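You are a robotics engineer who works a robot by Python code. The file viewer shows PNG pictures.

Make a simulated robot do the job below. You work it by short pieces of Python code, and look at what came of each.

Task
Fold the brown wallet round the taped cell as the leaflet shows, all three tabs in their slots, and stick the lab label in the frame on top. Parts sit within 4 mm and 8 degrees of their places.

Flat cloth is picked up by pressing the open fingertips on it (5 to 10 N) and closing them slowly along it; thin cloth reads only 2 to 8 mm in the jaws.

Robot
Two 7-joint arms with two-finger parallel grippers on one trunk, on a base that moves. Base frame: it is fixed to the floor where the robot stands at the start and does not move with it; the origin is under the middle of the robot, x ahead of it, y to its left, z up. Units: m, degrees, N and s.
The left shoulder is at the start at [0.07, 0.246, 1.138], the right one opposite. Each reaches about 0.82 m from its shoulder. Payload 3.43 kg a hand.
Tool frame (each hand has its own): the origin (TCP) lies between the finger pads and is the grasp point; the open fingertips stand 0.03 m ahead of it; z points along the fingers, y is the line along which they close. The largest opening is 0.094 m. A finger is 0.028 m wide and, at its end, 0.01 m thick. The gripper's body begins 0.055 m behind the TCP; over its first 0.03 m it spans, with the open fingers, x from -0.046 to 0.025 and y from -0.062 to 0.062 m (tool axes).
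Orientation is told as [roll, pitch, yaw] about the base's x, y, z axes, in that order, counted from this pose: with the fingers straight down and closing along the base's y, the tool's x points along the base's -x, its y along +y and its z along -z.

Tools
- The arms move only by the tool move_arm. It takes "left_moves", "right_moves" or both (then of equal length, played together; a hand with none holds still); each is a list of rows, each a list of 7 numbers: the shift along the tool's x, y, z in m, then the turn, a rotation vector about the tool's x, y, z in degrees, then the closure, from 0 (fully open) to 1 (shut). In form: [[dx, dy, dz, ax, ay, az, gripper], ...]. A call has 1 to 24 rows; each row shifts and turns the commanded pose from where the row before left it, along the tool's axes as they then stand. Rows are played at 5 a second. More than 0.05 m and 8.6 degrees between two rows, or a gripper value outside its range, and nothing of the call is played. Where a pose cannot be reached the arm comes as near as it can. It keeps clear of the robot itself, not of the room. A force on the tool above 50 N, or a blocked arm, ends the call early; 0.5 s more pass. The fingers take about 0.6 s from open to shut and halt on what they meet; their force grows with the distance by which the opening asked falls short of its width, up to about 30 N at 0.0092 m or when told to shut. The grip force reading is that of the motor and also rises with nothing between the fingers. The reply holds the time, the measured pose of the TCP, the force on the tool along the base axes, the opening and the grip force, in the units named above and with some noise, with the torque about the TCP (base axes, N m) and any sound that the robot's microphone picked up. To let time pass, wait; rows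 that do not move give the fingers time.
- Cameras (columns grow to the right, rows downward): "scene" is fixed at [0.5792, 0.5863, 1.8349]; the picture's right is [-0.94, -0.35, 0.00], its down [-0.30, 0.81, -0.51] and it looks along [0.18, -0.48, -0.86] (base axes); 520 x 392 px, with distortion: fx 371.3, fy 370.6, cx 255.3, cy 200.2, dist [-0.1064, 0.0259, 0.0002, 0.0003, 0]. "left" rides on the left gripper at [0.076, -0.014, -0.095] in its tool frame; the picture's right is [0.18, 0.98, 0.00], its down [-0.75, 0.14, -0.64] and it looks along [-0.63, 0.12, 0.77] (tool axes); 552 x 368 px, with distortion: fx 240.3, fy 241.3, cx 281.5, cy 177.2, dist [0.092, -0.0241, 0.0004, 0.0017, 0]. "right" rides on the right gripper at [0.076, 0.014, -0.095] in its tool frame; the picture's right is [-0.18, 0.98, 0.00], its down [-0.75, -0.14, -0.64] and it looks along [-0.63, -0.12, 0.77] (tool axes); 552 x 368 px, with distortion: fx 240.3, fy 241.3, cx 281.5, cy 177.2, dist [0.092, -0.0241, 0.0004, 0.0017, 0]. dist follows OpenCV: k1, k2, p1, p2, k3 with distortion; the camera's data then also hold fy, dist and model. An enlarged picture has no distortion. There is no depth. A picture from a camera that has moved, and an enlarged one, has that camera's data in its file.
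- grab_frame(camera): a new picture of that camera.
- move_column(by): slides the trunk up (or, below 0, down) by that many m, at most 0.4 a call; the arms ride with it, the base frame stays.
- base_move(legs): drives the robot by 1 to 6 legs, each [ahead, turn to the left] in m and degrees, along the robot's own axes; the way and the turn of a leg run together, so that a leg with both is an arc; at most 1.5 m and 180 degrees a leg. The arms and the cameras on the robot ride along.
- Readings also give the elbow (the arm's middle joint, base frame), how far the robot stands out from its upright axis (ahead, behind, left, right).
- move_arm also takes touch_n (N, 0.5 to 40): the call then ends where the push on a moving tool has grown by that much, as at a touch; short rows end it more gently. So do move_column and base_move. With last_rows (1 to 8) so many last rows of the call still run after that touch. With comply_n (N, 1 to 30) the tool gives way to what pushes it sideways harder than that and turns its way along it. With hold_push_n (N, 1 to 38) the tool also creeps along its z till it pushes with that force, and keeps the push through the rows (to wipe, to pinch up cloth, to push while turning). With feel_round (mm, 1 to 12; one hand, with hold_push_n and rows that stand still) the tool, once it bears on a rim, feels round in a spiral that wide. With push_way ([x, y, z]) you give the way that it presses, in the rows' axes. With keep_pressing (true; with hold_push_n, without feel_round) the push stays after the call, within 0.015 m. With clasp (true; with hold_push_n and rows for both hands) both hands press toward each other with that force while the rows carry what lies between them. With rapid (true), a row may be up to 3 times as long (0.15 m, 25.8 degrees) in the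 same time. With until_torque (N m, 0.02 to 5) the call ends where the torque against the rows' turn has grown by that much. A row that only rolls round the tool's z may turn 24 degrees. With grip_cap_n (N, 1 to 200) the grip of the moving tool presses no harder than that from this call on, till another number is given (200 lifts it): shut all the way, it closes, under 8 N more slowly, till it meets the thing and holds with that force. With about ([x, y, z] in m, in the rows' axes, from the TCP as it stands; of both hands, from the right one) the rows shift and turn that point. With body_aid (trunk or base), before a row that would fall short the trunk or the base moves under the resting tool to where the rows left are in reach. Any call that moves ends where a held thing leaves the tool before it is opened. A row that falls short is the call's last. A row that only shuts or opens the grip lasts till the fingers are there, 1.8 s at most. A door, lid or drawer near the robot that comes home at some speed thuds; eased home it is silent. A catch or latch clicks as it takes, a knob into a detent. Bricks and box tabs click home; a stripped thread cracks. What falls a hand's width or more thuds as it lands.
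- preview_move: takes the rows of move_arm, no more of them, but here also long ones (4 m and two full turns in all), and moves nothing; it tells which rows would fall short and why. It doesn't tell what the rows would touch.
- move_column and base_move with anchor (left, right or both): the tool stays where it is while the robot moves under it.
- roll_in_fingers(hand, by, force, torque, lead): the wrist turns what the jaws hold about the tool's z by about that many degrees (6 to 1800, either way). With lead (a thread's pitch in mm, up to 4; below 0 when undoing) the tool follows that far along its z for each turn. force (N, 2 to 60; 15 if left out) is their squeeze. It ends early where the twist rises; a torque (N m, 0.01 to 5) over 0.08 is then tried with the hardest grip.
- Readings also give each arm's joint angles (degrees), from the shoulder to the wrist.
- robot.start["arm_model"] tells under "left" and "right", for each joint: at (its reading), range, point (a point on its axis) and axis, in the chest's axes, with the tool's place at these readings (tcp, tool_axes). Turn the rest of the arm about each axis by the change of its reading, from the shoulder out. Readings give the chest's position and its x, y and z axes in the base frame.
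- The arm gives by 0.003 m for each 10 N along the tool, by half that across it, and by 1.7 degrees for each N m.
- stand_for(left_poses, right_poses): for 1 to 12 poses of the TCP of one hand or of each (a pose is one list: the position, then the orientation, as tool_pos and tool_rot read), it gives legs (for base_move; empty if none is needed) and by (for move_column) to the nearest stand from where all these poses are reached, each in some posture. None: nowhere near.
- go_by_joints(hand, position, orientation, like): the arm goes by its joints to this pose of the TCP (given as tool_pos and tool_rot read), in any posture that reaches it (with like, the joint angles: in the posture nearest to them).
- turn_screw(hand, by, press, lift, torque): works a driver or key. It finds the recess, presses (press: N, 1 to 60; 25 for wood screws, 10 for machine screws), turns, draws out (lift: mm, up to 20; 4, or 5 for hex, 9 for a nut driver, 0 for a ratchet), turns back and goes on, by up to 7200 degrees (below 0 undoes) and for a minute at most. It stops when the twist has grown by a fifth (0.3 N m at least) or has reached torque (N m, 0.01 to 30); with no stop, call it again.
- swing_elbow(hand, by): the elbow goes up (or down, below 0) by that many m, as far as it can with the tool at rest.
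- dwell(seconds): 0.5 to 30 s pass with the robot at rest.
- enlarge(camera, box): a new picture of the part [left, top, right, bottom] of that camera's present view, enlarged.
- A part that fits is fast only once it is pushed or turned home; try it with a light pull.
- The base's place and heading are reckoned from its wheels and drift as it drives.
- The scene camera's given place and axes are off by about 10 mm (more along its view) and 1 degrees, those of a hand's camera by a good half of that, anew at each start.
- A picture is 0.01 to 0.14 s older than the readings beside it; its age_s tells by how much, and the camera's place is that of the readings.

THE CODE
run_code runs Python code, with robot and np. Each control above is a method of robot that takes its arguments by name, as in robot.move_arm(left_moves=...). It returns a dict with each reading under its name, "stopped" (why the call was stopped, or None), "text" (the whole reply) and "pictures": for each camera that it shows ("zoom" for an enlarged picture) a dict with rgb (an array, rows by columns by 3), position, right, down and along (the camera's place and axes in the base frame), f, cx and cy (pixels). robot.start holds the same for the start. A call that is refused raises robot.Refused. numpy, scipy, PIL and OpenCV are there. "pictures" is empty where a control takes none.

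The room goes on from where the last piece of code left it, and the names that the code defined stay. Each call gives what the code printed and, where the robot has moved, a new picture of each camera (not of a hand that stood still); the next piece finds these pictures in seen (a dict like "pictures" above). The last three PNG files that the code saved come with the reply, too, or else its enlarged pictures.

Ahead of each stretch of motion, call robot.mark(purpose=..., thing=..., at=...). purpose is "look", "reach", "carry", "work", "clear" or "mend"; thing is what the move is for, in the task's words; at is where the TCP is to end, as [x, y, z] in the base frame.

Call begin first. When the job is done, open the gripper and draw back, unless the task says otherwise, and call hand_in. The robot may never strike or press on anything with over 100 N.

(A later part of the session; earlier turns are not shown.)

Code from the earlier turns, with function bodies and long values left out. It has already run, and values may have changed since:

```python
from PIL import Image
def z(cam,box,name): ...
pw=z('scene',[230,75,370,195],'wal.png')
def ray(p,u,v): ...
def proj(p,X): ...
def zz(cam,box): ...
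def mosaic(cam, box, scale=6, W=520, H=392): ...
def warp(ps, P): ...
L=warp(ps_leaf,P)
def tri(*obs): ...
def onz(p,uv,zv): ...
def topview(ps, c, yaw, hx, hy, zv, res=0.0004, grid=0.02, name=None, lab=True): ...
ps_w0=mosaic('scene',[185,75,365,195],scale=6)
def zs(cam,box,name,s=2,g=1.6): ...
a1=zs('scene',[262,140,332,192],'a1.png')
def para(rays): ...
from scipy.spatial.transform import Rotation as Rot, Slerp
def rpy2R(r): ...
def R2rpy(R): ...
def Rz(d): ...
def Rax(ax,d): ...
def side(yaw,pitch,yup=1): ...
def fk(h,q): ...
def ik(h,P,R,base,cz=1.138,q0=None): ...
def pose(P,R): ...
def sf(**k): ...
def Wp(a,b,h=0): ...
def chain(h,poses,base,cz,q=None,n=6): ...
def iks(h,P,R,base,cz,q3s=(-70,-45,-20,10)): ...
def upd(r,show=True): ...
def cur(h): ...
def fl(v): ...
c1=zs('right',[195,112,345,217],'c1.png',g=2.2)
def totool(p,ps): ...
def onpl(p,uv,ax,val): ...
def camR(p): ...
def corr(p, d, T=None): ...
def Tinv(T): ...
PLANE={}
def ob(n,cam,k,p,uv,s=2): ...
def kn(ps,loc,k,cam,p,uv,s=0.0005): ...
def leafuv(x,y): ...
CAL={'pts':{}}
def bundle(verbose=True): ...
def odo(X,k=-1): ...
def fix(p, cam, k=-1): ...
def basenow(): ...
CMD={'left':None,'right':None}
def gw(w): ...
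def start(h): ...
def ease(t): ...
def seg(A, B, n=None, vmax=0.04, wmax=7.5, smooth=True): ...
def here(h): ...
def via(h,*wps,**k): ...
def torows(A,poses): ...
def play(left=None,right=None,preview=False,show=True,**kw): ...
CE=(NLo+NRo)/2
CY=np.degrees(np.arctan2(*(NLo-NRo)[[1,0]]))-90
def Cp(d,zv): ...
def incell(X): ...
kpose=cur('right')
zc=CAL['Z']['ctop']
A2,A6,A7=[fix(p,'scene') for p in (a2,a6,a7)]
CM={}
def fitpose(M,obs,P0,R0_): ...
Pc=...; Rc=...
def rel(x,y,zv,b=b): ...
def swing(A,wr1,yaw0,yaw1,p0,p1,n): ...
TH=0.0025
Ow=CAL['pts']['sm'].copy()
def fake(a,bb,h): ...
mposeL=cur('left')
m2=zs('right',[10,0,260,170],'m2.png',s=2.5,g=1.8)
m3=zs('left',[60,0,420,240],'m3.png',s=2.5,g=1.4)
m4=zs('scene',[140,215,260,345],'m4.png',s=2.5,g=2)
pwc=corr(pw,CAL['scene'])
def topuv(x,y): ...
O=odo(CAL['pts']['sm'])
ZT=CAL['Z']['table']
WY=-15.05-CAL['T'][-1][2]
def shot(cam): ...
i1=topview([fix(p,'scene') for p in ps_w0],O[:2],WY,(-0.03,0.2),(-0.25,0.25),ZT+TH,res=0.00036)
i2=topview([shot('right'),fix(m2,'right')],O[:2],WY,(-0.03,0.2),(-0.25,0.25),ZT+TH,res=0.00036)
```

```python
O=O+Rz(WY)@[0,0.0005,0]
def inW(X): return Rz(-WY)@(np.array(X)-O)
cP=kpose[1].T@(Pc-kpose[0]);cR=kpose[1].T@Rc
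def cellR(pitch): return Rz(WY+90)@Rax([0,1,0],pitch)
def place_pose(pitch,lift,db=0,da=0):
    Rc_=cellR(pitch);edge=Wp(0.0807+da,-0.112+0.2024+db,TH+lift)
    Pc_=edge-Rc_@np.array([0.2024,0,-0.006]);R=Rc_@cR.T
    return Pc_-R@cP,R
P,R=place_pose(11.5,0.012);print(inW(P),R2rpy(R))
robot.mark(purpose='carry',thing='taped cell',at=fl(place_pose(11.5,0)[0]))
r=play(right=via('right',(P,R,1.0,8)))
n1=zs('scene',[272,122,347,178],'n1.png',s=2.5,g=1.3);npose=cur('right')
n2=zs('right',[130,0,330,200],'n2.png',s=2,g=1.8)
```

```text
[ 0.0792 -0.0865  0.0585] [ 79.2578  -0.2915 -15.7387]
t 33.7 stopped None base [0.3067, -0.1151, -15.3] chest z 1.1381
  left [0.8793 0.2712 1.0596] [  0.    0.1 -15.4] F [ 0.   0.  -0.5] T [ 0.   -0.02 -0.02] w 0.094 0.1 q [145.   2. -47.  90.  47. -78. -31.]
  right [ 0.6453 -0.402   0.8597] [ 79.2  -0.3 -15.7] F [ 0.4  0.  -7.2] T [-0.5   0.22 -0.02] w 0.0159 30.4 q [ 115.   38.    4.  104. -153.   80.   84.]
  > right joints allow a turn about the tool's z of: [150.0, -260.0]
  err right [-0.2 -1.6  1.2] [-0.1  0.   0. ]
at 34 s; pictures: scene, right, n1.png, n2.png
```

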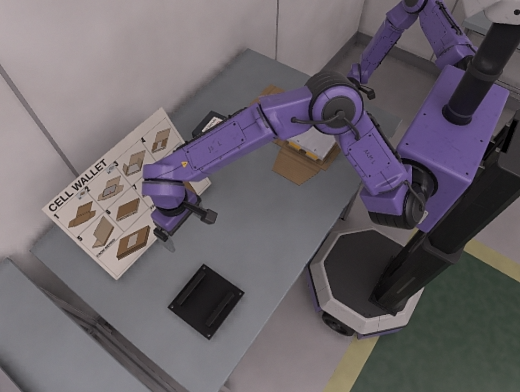

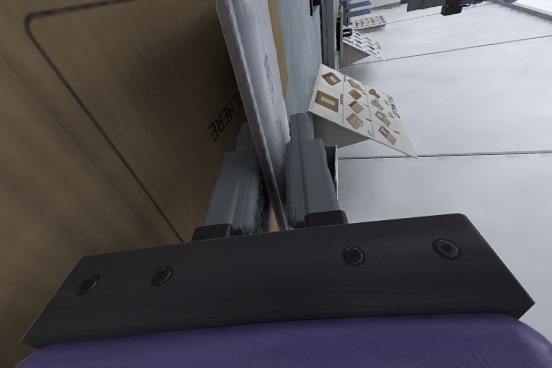

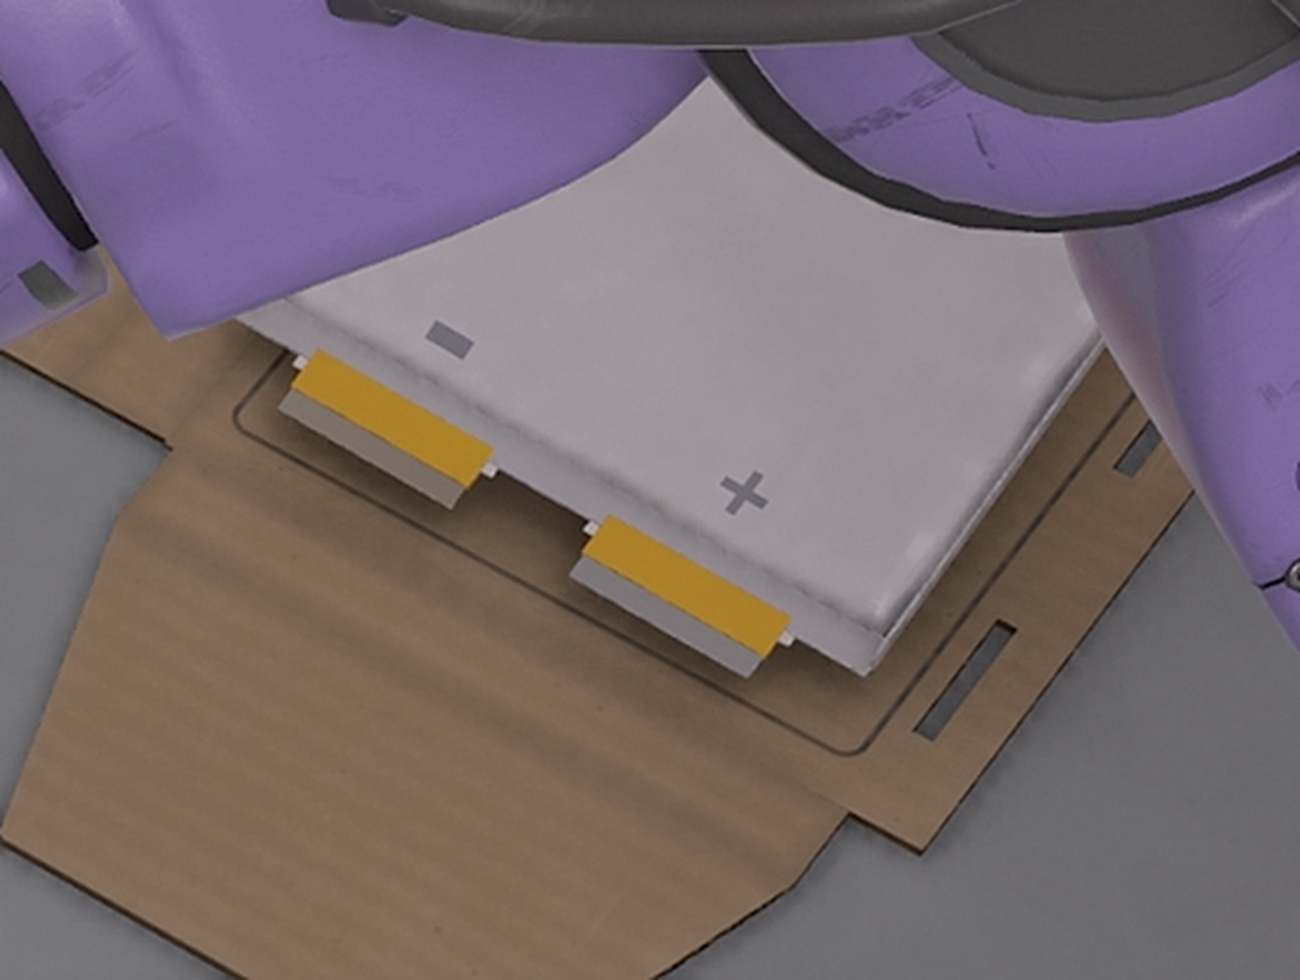

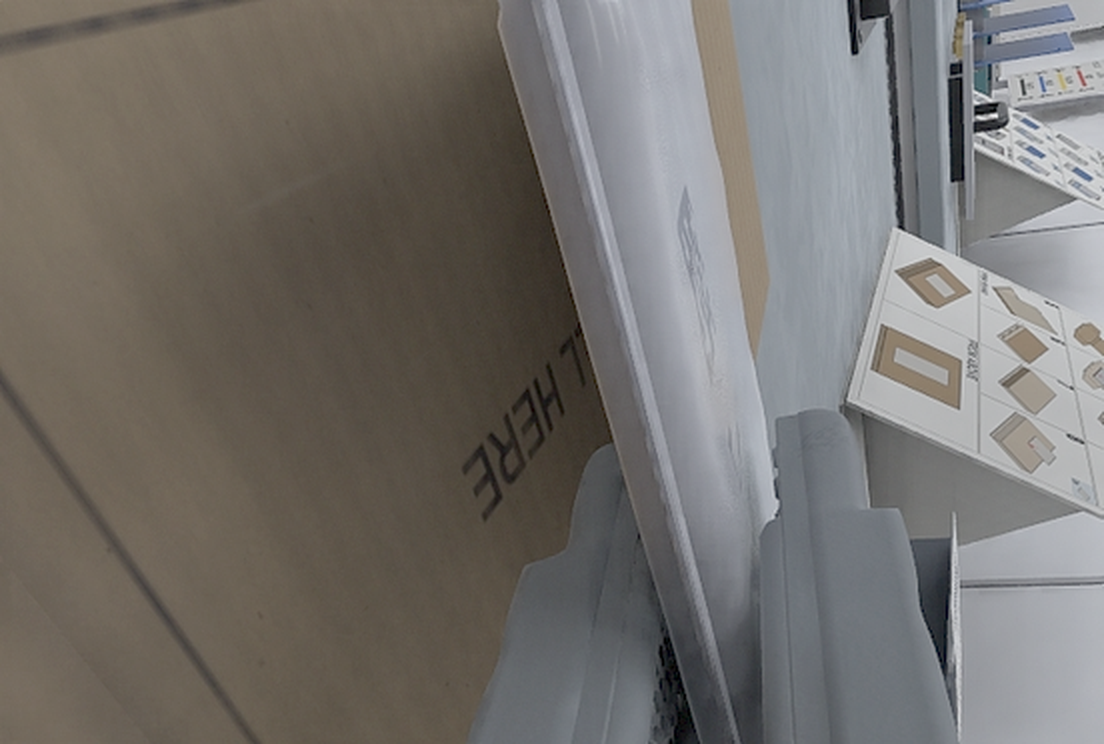

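```python
N1=fix(n1,'scene');P,R=npose
for n,u in dict(t1=(748,678),t2=(570,574),t3=(451,508),t4=(279,408),plus=(743,493),minus=(450,339),FL=(865,676)).items():
    X=P+R@(cP+cR@CM[n]);print(n,(inW(X)*1000).round(1),(inW(onz(N1,u,X[2]))*1000).round(1))
print(inW(P+R@cP)*1000, inW(onz(N1,(966,680),ZT+TH))*1000, (inW(onz(N1,(600,560),ZT+0.01))-inW(onz(N1,(600,560),ZT)))*1000)
```

```text
t1 [ 25.5 110.5  17.2] [ 30.2 114.8  17.2]
t2 [ 67.3 110.6  17.2] [ 72.  113.1  17.2]
t3 [ 95.5 111.   17.1] [100.1 112.7  17.1]
t4 [137.  110.9  17.2] [141.8 111.1  17.2]
plus [46.9 80.9 27.9] [51.3 84.2 27.9]
minus [115.   83.5  27.4] [119.5  84.   27.4]
FL [ 6.5 98.4 19.7] [ 11.2 103.1  19.7]
[  81.0022 -108.306    61.9827] [-1.1621 80.0814  2.5   ] [-3.1807  7.1516 10.    ]
at 34 s; pictures: none, as the robot has not moved
```

```python
Q=Rax([0,1,0],-1.6);cP=Q@cP;cR=Q@cR
P,R=npose;print([inW(P+R@(cP+cR@CM[n]))*1000 for n in ('t1','t4')])
P,R=place_pose(11.5,-0.002,db=0.0)
r=play(right=via('right',(P,R,1.0,4)))
n1=zs('scene',[272,122,347,178],'n1.png',s=2.5,g=1.3);npose=cur('right');print(inW(npose[0])*1000)
```

```text
[array([ 31.1834, 111.9246,  16.9876]), array([142.6639, 109.2808,  17.5186])]
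t 35.1 stopped None base [0.3067, -0.1151, -15.3] chest z 1.1386
  left [0.8794 0.2714 1.0597] [  0.    0.  -15.4] F [ 0.  -0.5 -0.6] T [ 0.01 -0.02  0.  ] w 0.094 0.1 q [145.   2. -47.  90.  47. -77. -31.]
  right [ 0.6453 -0.4016  0.8457] [ 79.5  -0.1 -14.3] F [ 1.1  0.6 -6. ] T [-0.34  0.2  -0.06] w 0.0152 30.3 q [ 111.   35.    4.  101. -152.   84.   80.]
  > right joints allow a turn about the tool's z of: [150.0, -260.0]
  err right [-0.2 -1.2  1.2] [ 0.2 -0.2 -0.1]
[ 79.4    -87.6733  45.7113]
at 35 s; pictures: scene, right, n1.png
```

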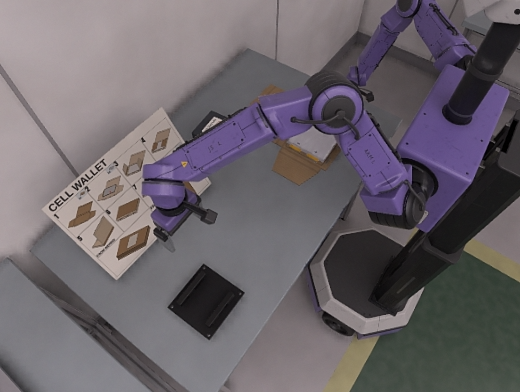

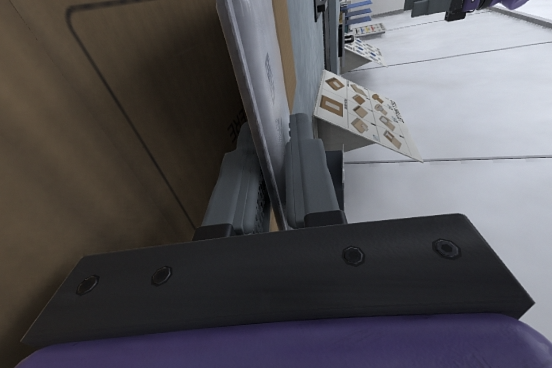

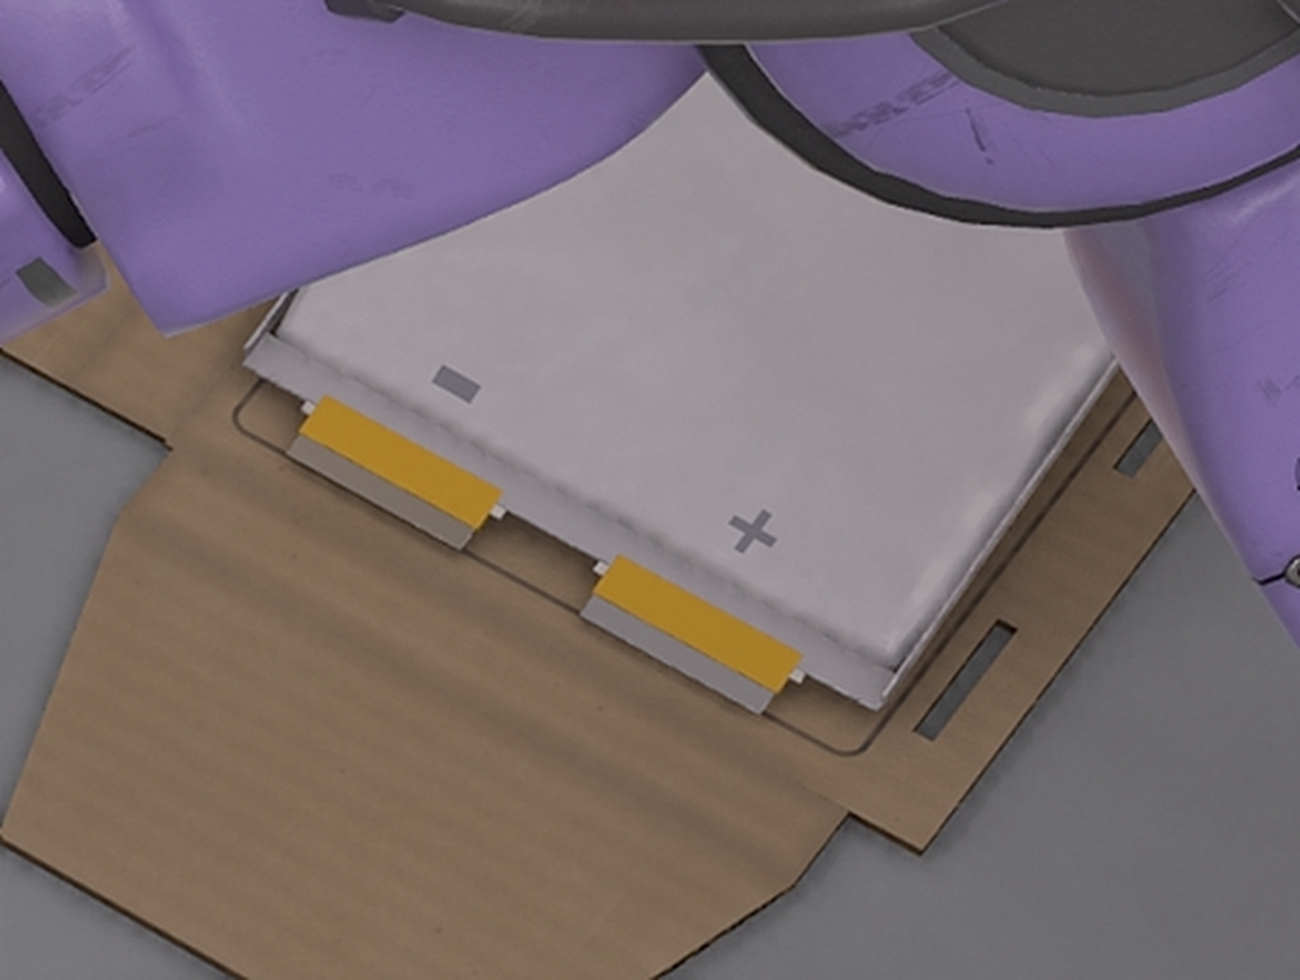

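```python
P,R=start('right');Cn=P+R@np.array([0,-0.0076,-0.0163]);yw=np.degrees(np.arctan2(R[1,2],R[0,2]));print(inW(Cn)*1000,yw)
def byE(E,R,w,s=-1): return (E-R@np.array([0,s*w/2,0.03]),R,gw(w))
ph=[]
for t in np.linspace(0,1,10):
    pt=10.7+(37-10.7)*t;w=0.018+0.042*t;Rr=side(yw,pt);ph.append(byE(Cn+0.0463*Rr[:,2],Rr,w))
E1=Cn+0.0463*Rr[:,2];print(inW(E1)*1000)
ph2=[]
for t in np.linspace(0,1,13)[1:]:
    pt=37+20*min(1,1.5*t);w=0.06+0.034*min(1,1.5*t);E=E1+Rz(yw)@[-0.052*t**1.3,0,0];E[2]=ZT+TH+0.01*np.cos(np.radians(pt))+0.002;ph2.append(byE(E,side(yw,pt),w))
pv=play(right=ph+ph2,preview=True)
if 'every row' in pv['text']:
    r=play(right=ph)
    n1=zs('scene',[272,122,347,178],'n1.png',s=2,g=1.3);P,R=cur('right');print(inW(P+R@[0,-0.03,0.03])*1000)
```

```text
[  79.8392 -103.909    40.0533] 75.83451120927161
[ 78.5292 -66.9554  12.1893]
22 rows: every row is in reach
t 37.5 stopped None base [0.3067, -0.1151, -15.3] chest z 1.1387
  left [0.879  0.2714 1.0596] [  0.    0.  -15.4] F [ 0.8 -0.2  0. ] T [ 0.01  0.   -0.03] w 0.094 0.0 q [145.   2. -47.  90.  47. -78. -31.]
  right [ 0.6487 -0.3874  0.855 ] [ 53.4   0.  -14.6] F [-0.5 -1.8 -3.3] T [ 0.13  0.03 -0.03] w 0.0601 1.1 q [ 129.   19.   -4.  116. -136.   59.   92.]
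  > right joints allow a turn about the tool's z of: [100.0, -290.0]
  err right [-0.1 -0.2  0.8] [ 0.4 -0.1 -0.4]
[ 78.5317 -66.8932  13.04  ]
at 37 s; pictures: scene, right, n1.png
```

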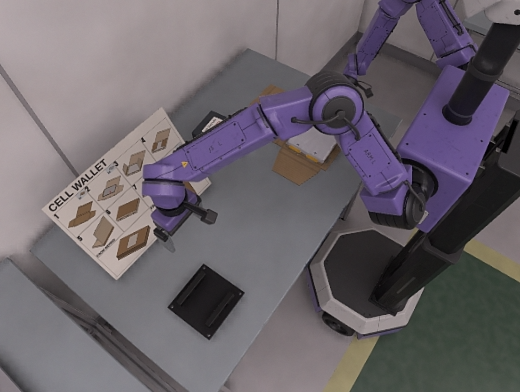

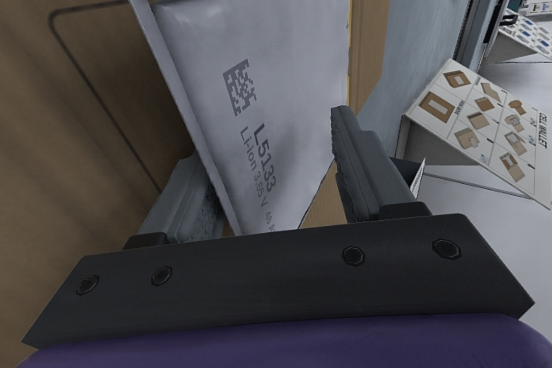

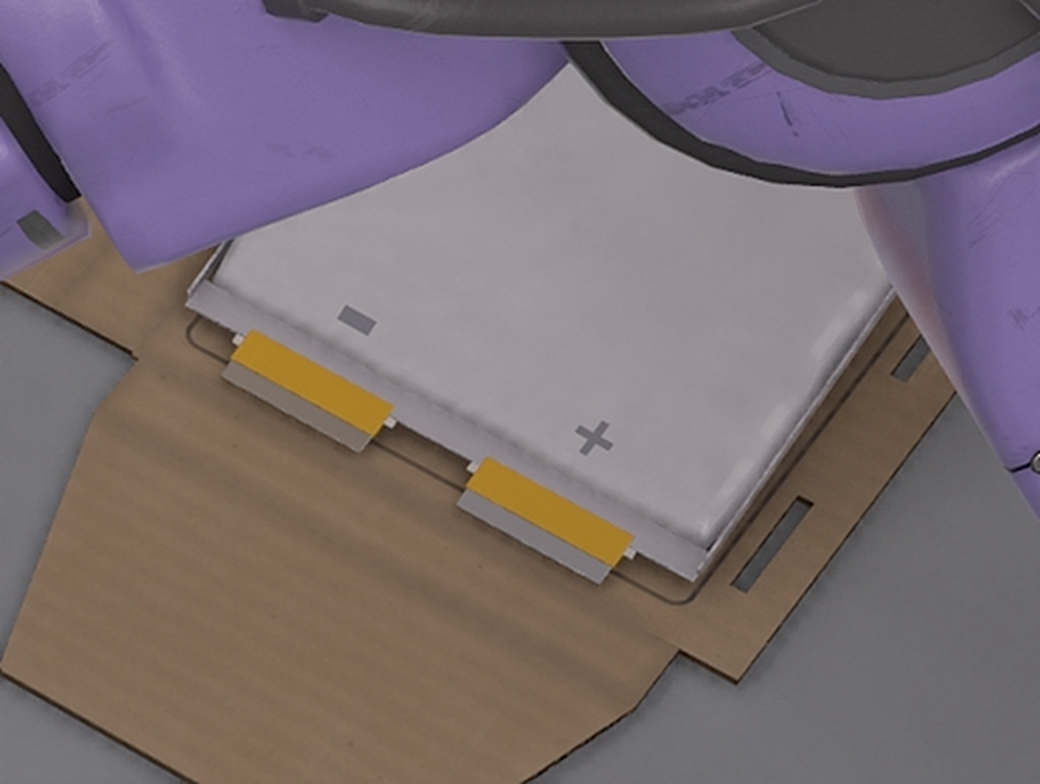

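```python
def tabcheck(name='tv.png'):
    p=fix(zz('scene',[272,122,352,182]),'scene')
    return topview([p],O[:2],WY,(-0.025,0.175),(0.0,0.16),ZT+TH,res=0.0002,grid=0.01,name=name)
E2=E1+Rz(yw)@[-0.005,0,0]
r=play(right=via('right',(*byE(E2,side(yw,37),0.06),2)));tabcheck();
```

```text
t 38.5 stopped None base [0.3067, -0.1151, -15.3] chest z 1.1388
  left [0.8791 0.2713 1.0596] [  0.    0.  -15.4] F [ 0.5 -0.7  0.4] T [0.   0.03 0.  ] w 0.094 0.1 q [145.   2. -47.  90.  47. -78. -31.]
  right [ 0.6473 -0.3925  0.8538] [ 53.1  -0.2 -14.4] F [ 0.6 -0.8 -3. ] T [ 0.05  0.04 -0.01] w 0.0601 1.3 q [ 129.   19.   -5.  115. -136.   59.   91.]
  > right joints allow a turn about the tool's z of: [100.0, -290.0]
  err right [-0.3 -0.5 -0.4] [ 0.  -0.2 -0.2]
at 38 s; pictures: scene, right, tv.png
```

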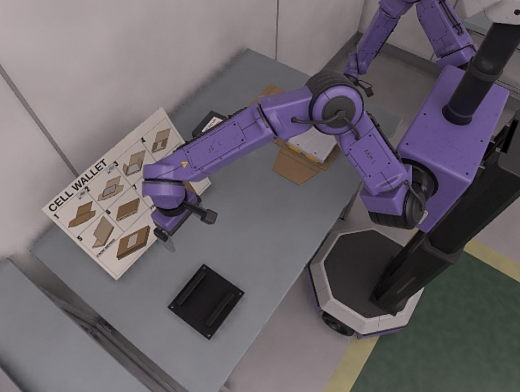

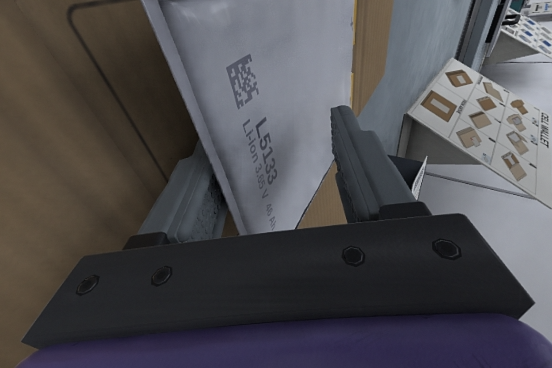

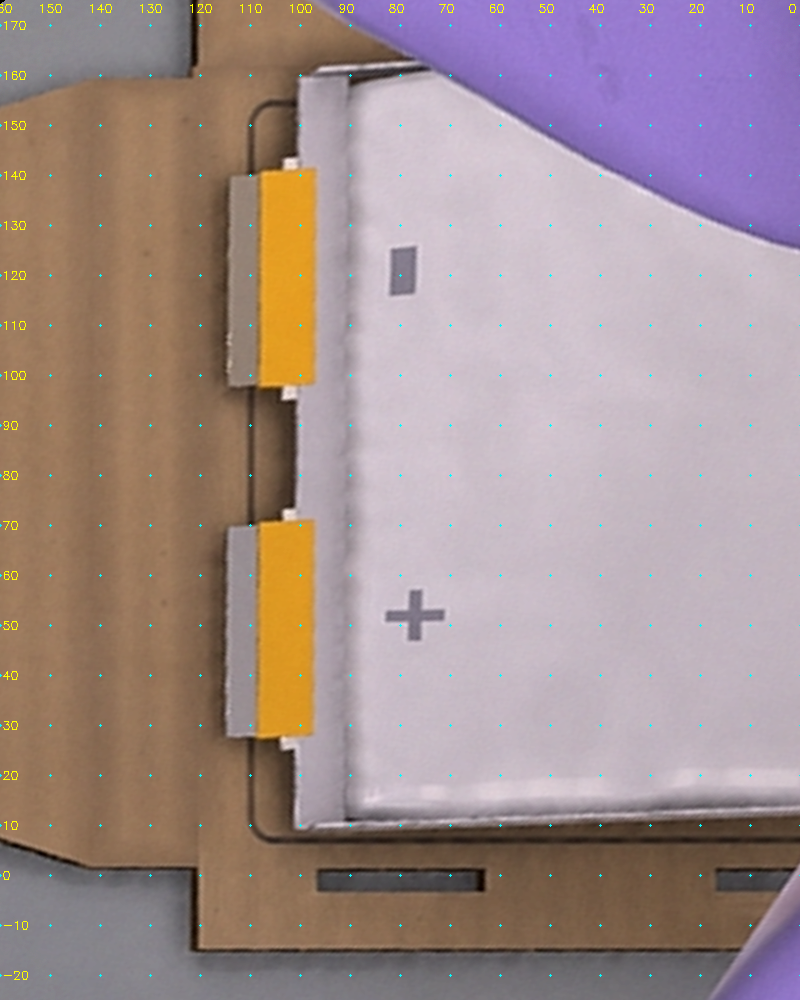

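```python
o1=zs('right',[120,0,380,240],'o1.png',s=2.5,g=1.5)
P,R=cur('right')
print(inW(P+R@[0,-0.03,0.03])*1000)
```

```text
[ 78.7416 -72.397   11.8084]
at 38 s; pictures: o1.png
```

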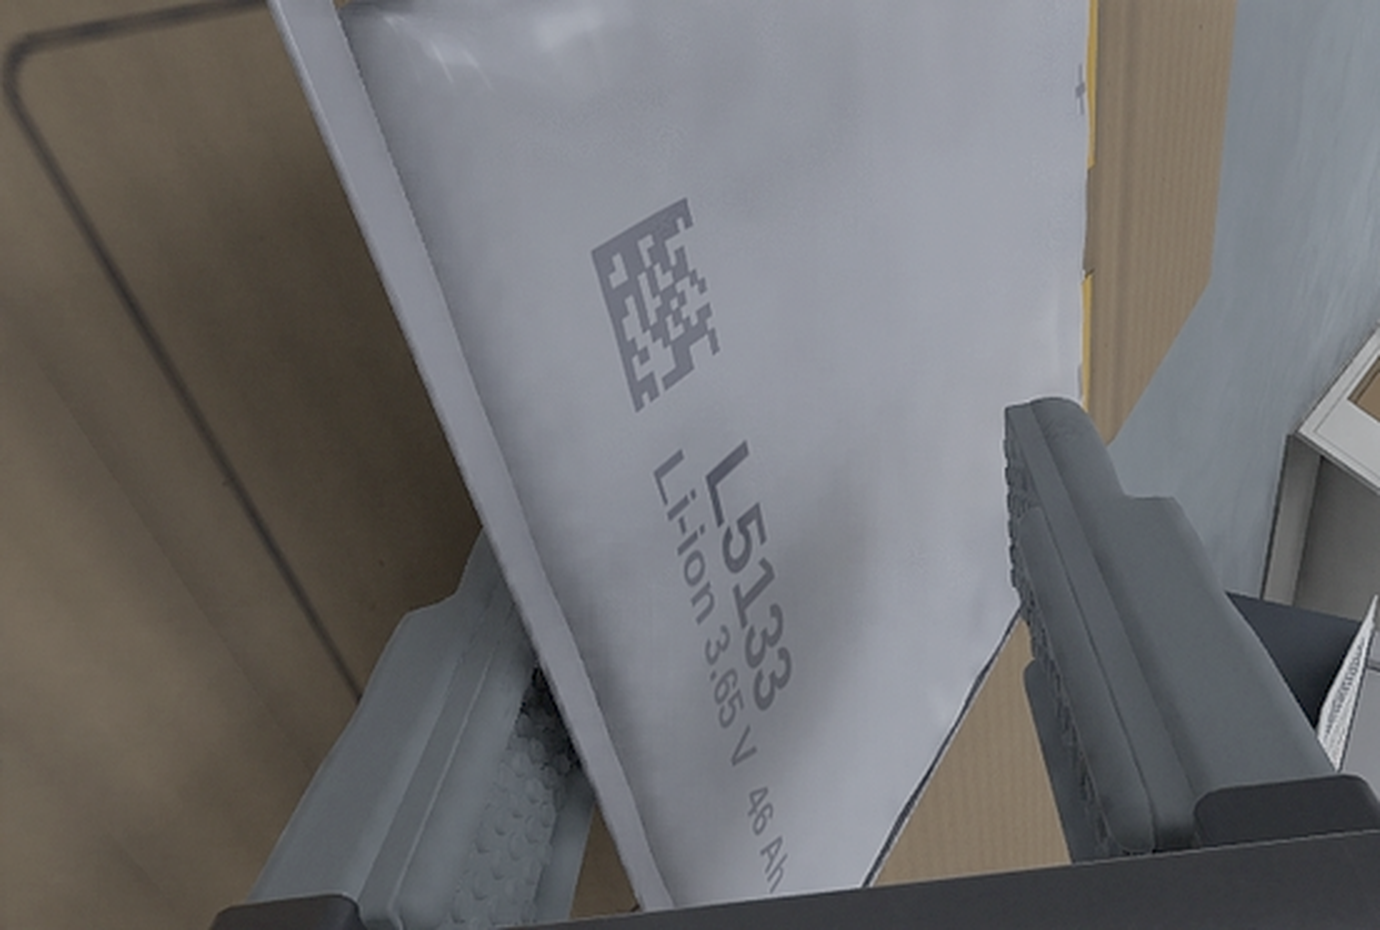

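```python
O1=fix(o1,'right');SC=fix(n1,'scene')
for n,u in dict(q1=(828,570),q2=(770,527),q3=(874,505),q4=(818,464)).items():
    X=Rz(-CY)@(onz(A2,u,zc)-CE);X[2]=0.0045;CM[n]=X
def scuv(a,b): return proj(SC,Wp(a/1000,b/1000,TH))
obs=[('q1',O1,(591,251)),('q2',O1,(688,198)),('q3',O1,(636,413)),('plus',O1,(1081,90)),('t1',SC,scuv(27.6,114.8)),('t4',SC,scuv(140,114.2)),('plus',SC,scuv(52,77)),('minus',SC,scuv(121,79.3)),('FL',SC,scuv(9.2,101))]
Pc2,Rc2=fitpose(CM,obs,Wp(0.08,-0.105,0.04),cellR(9))
print(inW(Pc2)*1000,Rot.from_matrix(Rz(-WY-90)@Rc2).as_euler('ZYX',degrees=True),[inW(Pc2+Rc2@CM[n])*1000 for n in('t1','t4')])
print('edge in tool',R.T@(Pc2+Rc2@[0.004,0,-0.006]-P)*1000, inW(onz(O1,(14,55),ZT+TH))*1000,inW(onz(O1,(270,0),ZT+TH))*1000,inW(onz(O1,(358,695),ZT+TH))*1000)
```

```text
res 5.5
[  81.2224 -104.1892   44.2068] [-0.4041 10.2294 -0.1214] [array([ 27.4056, 116.0097,   4.4201]), array([138.9179, 115.6067,   4.591 ])]
edge in tool [ -1.6961 -26.7898  -8.6571] [   7.5251 -106.5181    2.5   ] [  7.1216 -81.3626   2.5   ] [  80.4413 -108.7232    2.5   ]
at 38 s; pictures: none, as the robot has not moved
```

```python
robot.mark(purpose='mend',thing='taped cell',at=fl(start('right')[0]))
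P,R=start('right');Cn=P+R@np.array([0,-0.03,-0.0125]);Lc=0.0425
ph=[]
for t in np.linspace(0,1,7)[1:]:
    pt=37-20*min(1,t*1.5);Rr=side(yw,pt);ph.append(byE(Cn+Rz(WY)@[-0.0005,-0.0042*t**2,0]+Lc*Rr[:,2],Rr,0.06))
r=play(right=ph);tabcheck();
```

```text
t 40.1 stopped None base [0.3067, -0.1151, -15.3] chest z 1.1387
  left [0.879  0.2712 1.0597] [  0.    0.  -15.4] F [-0.5  0.3 -0.6] T [-0.01 -0.01 -0.02] w 0.094 0.0 q [145.   2. -47.  90.  47. -77. -31.]
  right [ 0.644  -0.4037  0.8644] [ 73.2  -0.1 -14.3] F [-0.8  1.  -3.9] T [0.09 0.04 0.02] w 0.0601 1.8 q [ 120.   32.   -1.  107. -149.   78.   84.]
  > right joints allow a turn about the tool's z of: [140.0, -270.0]
  err right [-0.1 -0.7  1.6] [ 0.2 -0.1 -0.1]
at 40 s; pictures: scene, right, tv.png
```

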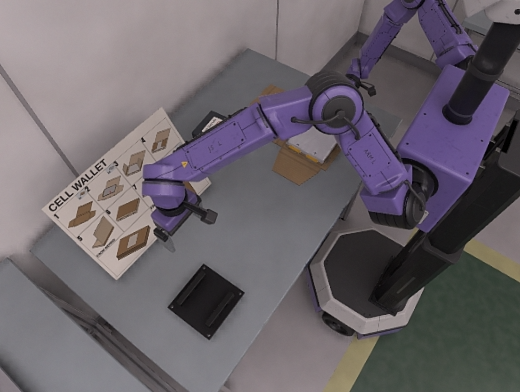

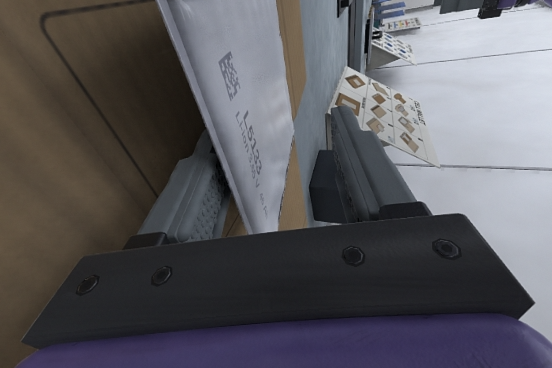

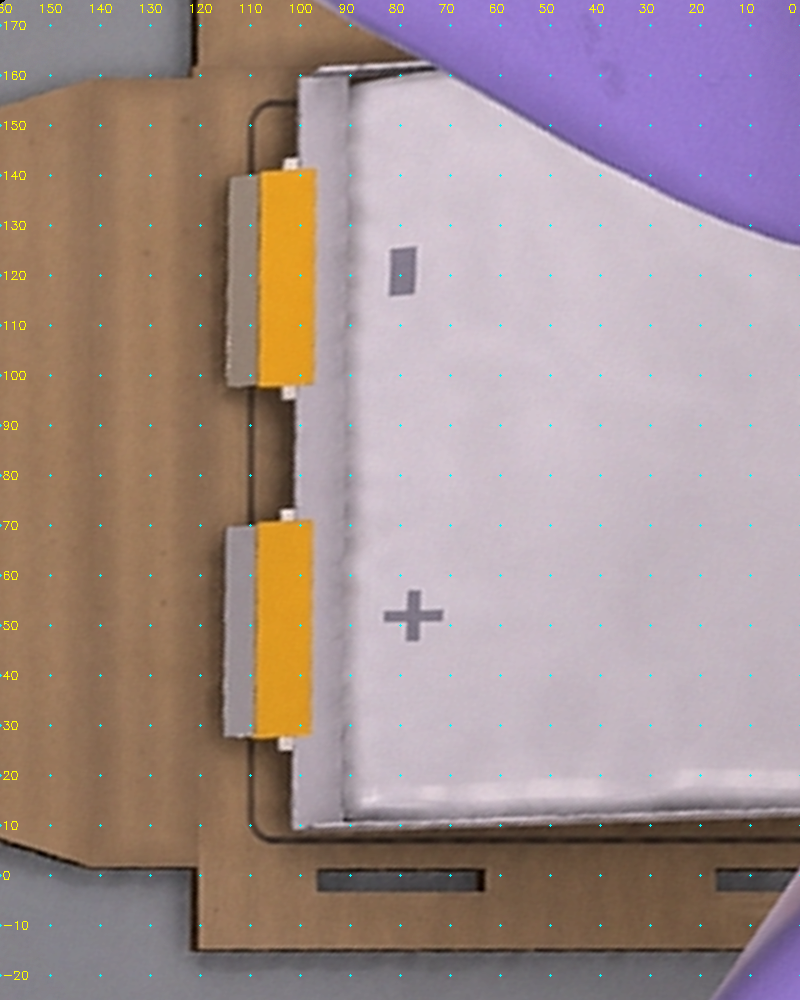

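```python
P,R=start('right');Lc=0.038;Cn=P+R@np.array([0,-0.03,0.03-Lc]);print(inW(Cn)*1000)
Cn2=Cn+[0,0,0.004]
ph=[]
for t in np.linspace(0,1,6)[1:]:
    Rr=side(yw,17-6.7*t);ph.append(byE(Cn+(Cn2-Cn)*t+Lc*Rr[:,2],Rr,0.06-0.045*t))
ph+=[(ph[-1][0],ph[-1][1],1.0)]*2
ph+=seg(ph[-1],(ph[-1][0]+Rz(WY)@[-0.0005,-0.005,0.001],side(yw+0.5,10.3),1.0),3)
r=play(right=ph);tabcheck();
```

```text
[  79.2564 -105.7723   36.4508]
t 43.4 stopped None base [0.3067, -0.1151, -15.3] chest z 1.1382
  left [0.8792 0.2713 1.0597] [  0.    0.  -15.4] F [-0.6 -1.1 -0.2] T [-0.01 -0.04 -0.02] w 0.094 0.1 q [145.   2. -47.  90.  47. -78. -31.]
  right [ 0.639  -0.4143  0.8481] [ 79.5   0.2 -14. ] F [ 0.5  0.  -0.5] T [-0.12  0.22 -0.14] w 0.0151 28.6 q [ 112.   34.   -0.  101. -153.   88.   78.]
  > right joints allow a turn about the tool's z of: [150.0, -260.0]
  err right [-1.5  0.4  0.7] [-0.1  0.2 -0.3]
at 43 s; pictures: scene, right, tv.png
```

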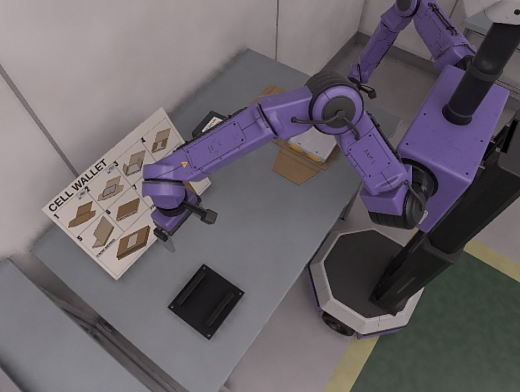

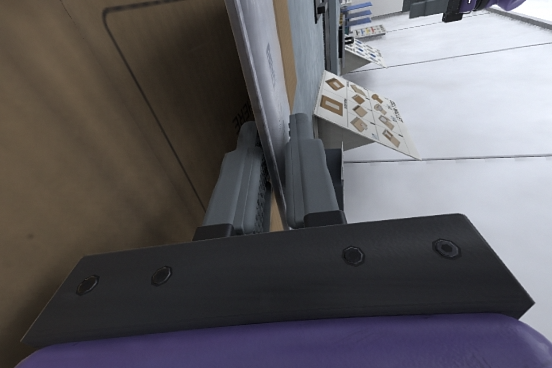

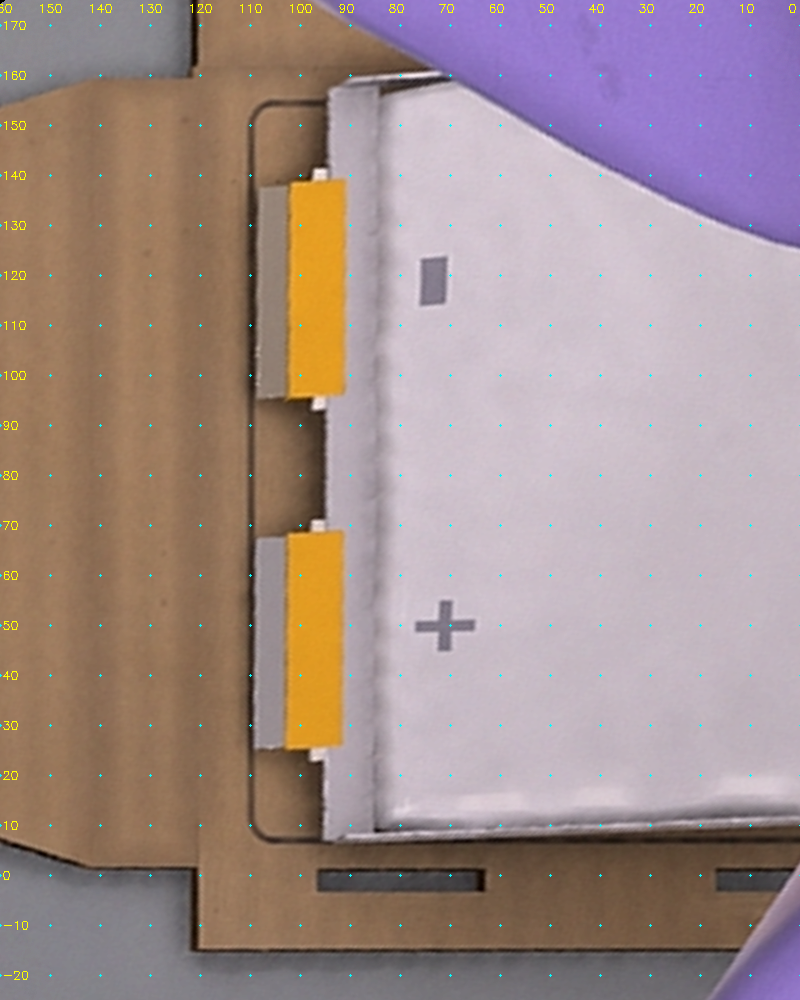

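```python
P,R=start('right');E0=P+R@np.array([0,-0.0076,0.03]);print(inW(E0)*1000)
ph=[]
for t in np.linspace(0,1,8):
    pt=10.3+10*t;E=E0+Rz(yw)@[-0.005*t,0,0];E[2]=E0[2]+(ZT+TH+0.0125-E0[2])*t;ph.append(byE(E,side(yw,pt),0.018+0.046*t))
E1=E
for t in np.linspace(0,1,12)[1:]:
    pt=20.3+25*t**2;E=E1+Rz(yw)@[-0.046*t,0,0];E[2]=ZT+TH+0.01*np.cos(np.radians(pt))+0.002;ph.append(byE(E,side(yw,pt),0.064))
robot.mark(purpose='clear',thing='taped cell',at=fl(ph[-1][0]))
r=play(right=ph);tabcheck()
o1=zs('right',[100,0,420,240],'o1.png',s=2.5,g=1.5);n1=zz('scene',[272,122,352,182])
```

```text
[ 77.1869 -73.4358  34.5579]
t 48.6 stopped None base [0.3067, -0.1151, -15.3] chest z 1.1387
  left [0.8789 0.2715 1.0596] [  0.    0.  -15.4] F [ 1.3 -1.3 -0.1] T [ 0.01 -0.01  0.01] w 0.094 0.0 q [145.   2. -47.  90.  47. -77. -31.]
  right [ 0.6367 -0.4369  0.854 ] [ 44.8  -0.3 -14.3] F [ 0.8 -0.5 -0.5] T [ 0.    0.   -0.02] w 0.0641 0.1 q [ 132.   12.  -13.  116. -136.   61.   90.]
  > right joints allow a turn about the tool's z of: [100.0, -290.0]
  err right [ 1.6 -1.7 -1.4] [ 0.  -0.3 -0.1]
at 49 s; pictures: scene, right, tv.png, o1.png
```

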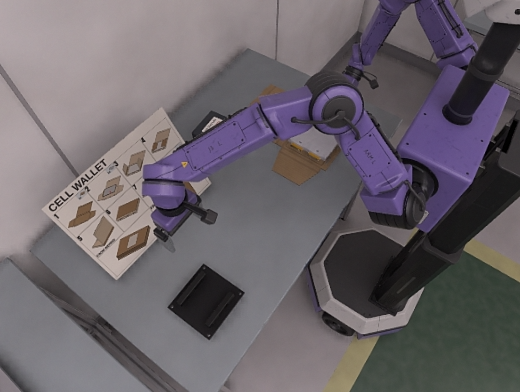

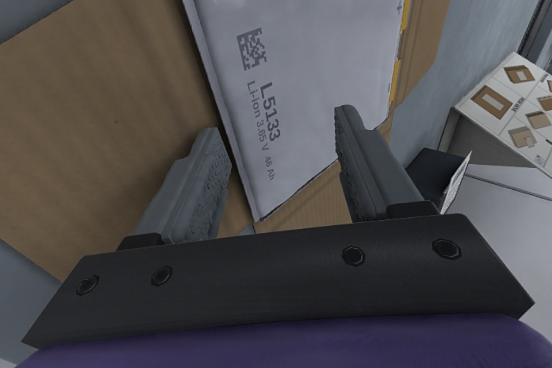

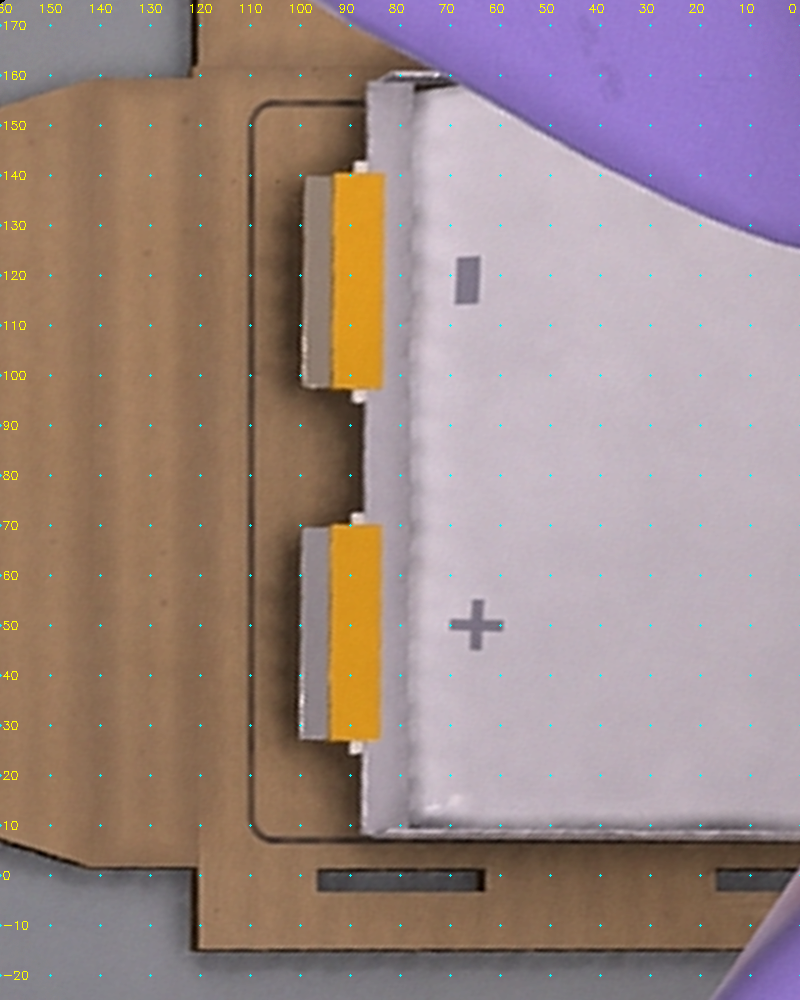

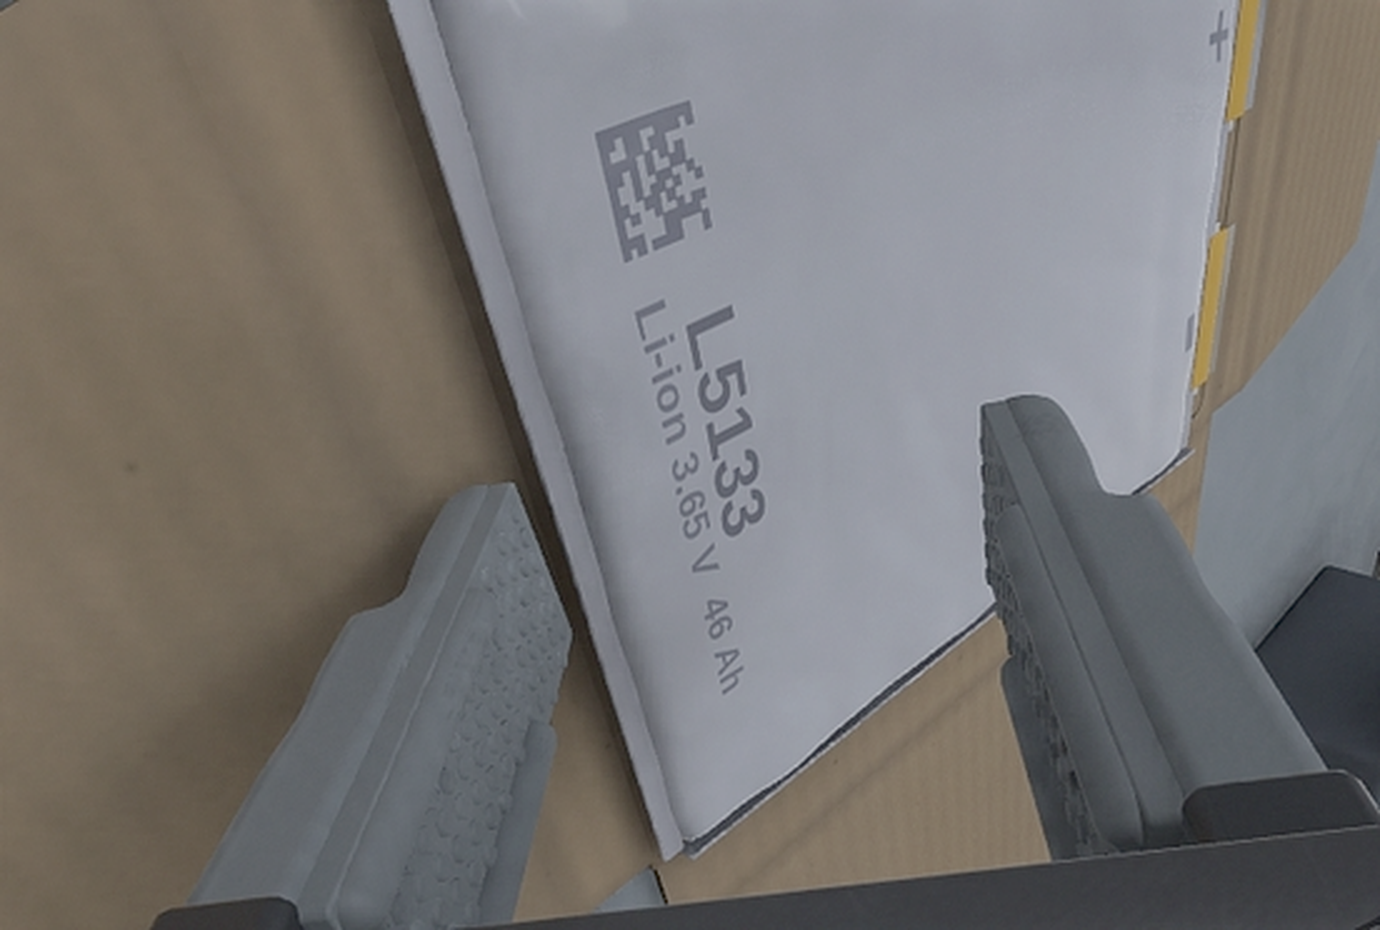

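```python
O1=fix(o1,'right');SC=fix(n1,'scene')
obs=[('q1',O1,(595,132)),('q2',O1,(691,100)),('q3',O1,(624,263)),('plus',O1,(1218,37)),('NR',O1,(664,861)),('t1',SC,scuv(27.3,100.4)),('t4',SC,scuv(140,99.3)),('plus',SC,scuv(50,64.7)),('minus',SC,scuv(119,66.6))]
Pc2,Rc2=fitpose(CM,obs,Wp(0.08,-0.115,0.01),cellR(0))
print(inW(Pc2)*1000,Rot.from_matrix(Rz(-WY-90)@Rc2).as_euler('ZYX',degrees=True),[inW(Pc2+Rc2@CM[n])*1000 for n in('t1','t4')])
P,R=cur('right');print(inW(P+R@[0,-0.032,0.03])*1000)
```

```text
res 3.9
[  78.6256 -119.7417    7.2077] [-0.6784  0.1485 -0.0503] [array([ 25.906 , 104.2829,   6.58  ]), array([137.4149, 103.3099,   6.677 ])]
[  81.2684 -125.5299   10.1765]
at 49 s; pictures: none, as the robot has not moved
```

```python
yw=WY+90
E0=start('right')[0]+start('right')[1]@[0,-0.032,0.03]
Ea=Wp(0.079,-0.124,TH+0.0045);Eb=Wp(0.079,-0.1112,TH+0.004)
ph=[byE(E0+(Ea-E0)*t,side(yw+2*(1-t),45+30*t),0.064+0.03*t) for t in np.linspace(0,1,6)[1:]]
ph+=[byE(Ea+(Eb-Ea)*t,side(yw,75),0.094) for t in np.linspace(0,1,5)[1:]]
robot.mark(purpose='mend',thing='taped cell',at=fl(ph[-1][0]))
r=play(right=ph);tabcheck()
P,R=cur('right');print(inW(P+R@[0,-0.047,0.03])*1000)
```

```text
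t 51.0 stopped None base [0.3067, -0.1151, -15.3] chest z 1.1384
  left [0.8779 0.2714 1.0599] [  0.    0.  -15.4] F [-0.6 -0.3  0.6] T [ 0.    0.04 -0.05] w 0.094 0.0 q [145.   2. -47.  90.  47. -78. -31.]
  right [ 0.6486 -0.3901  0.8483] [ 14.9  -0.3 -16.3] F [-0.4 -2.   0.3] T [-0.11  0.05 -0.01] w 0.094 0.5 q [ 141.  -11.   -0.  124. -127.   32.  123.]
  > right joints allow a turn about the tool's z of: [20.0, -330.0]
  err right [-0.3 -2.2  0.7] [-0.2 -0.3 -0.1]
[  79.5079 -113.4153    7.2353]
at 51 s; pictures: scene, right, tv.png
```

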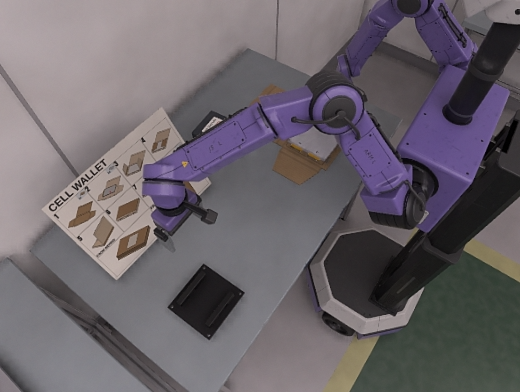

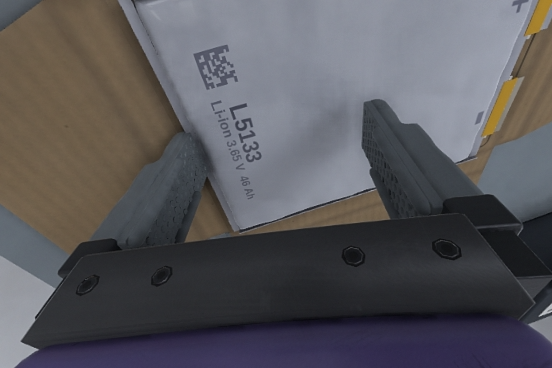

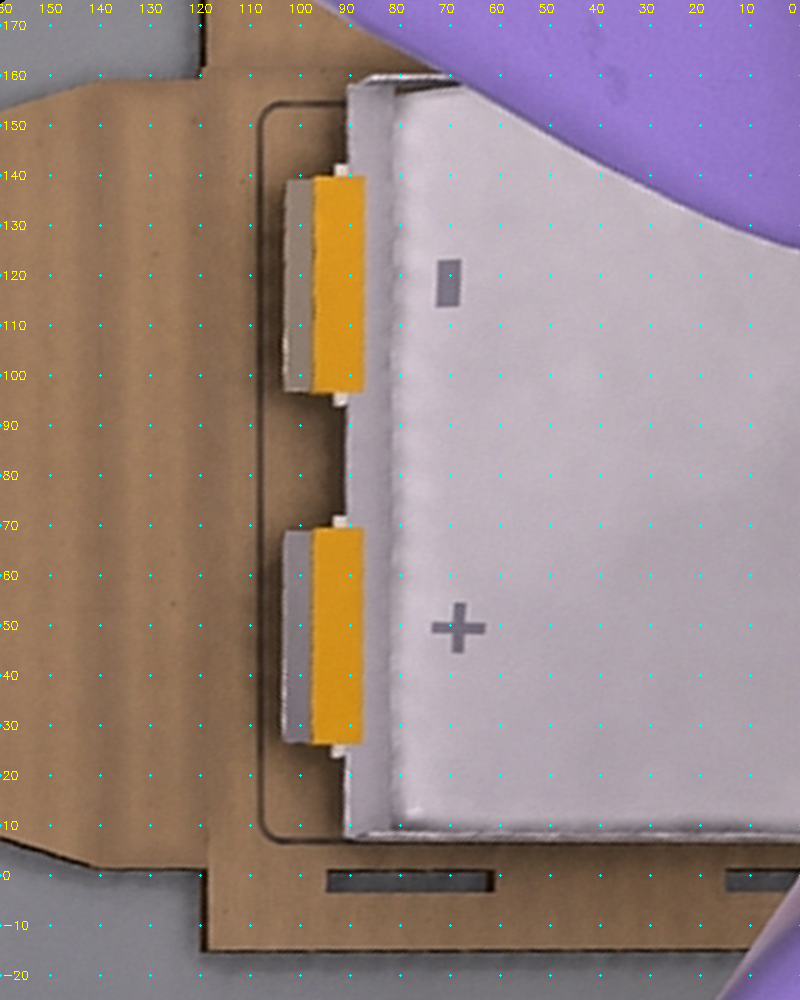

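```python
O=O+Rz(WY)@[0,-0.002,0]
P,R=start('right')
r=play(right=via('right',(P+Rz(WY)@[0,0.0023,0],R,0.0,2)));tabcheck();
```

```text
t 51.7 stopped None base [0.3067, -0.1151, -15.3] chest z 1.1384
  left [0.8778 0.2718 1.0598] [  0.    0.  -15.4] F [ 0.5 -0.7 -0.1] T [-0.03 -0.01 -0.01] w 0.094 0.0 q [145.   2. -47.  90.  47. -78. -31.]
  right [ 0.6498 -0.3875  0.8484] [ 14.8  -0.2 -16.3] F [-2.1 -2.6  1.2] T [-0.1   0.06 -0.04] w 0.094 0.2 q [ 141.  -12.   -0.  123. -127.   32.  123.]
  > right joints allow a turn about the tool's z of: [20.0, -330.0]
  err right [ 0.3 -1.8  0.8] [-0.2 -0.1 -0.1]
at 52 s; pictures: scene, tv.png
```

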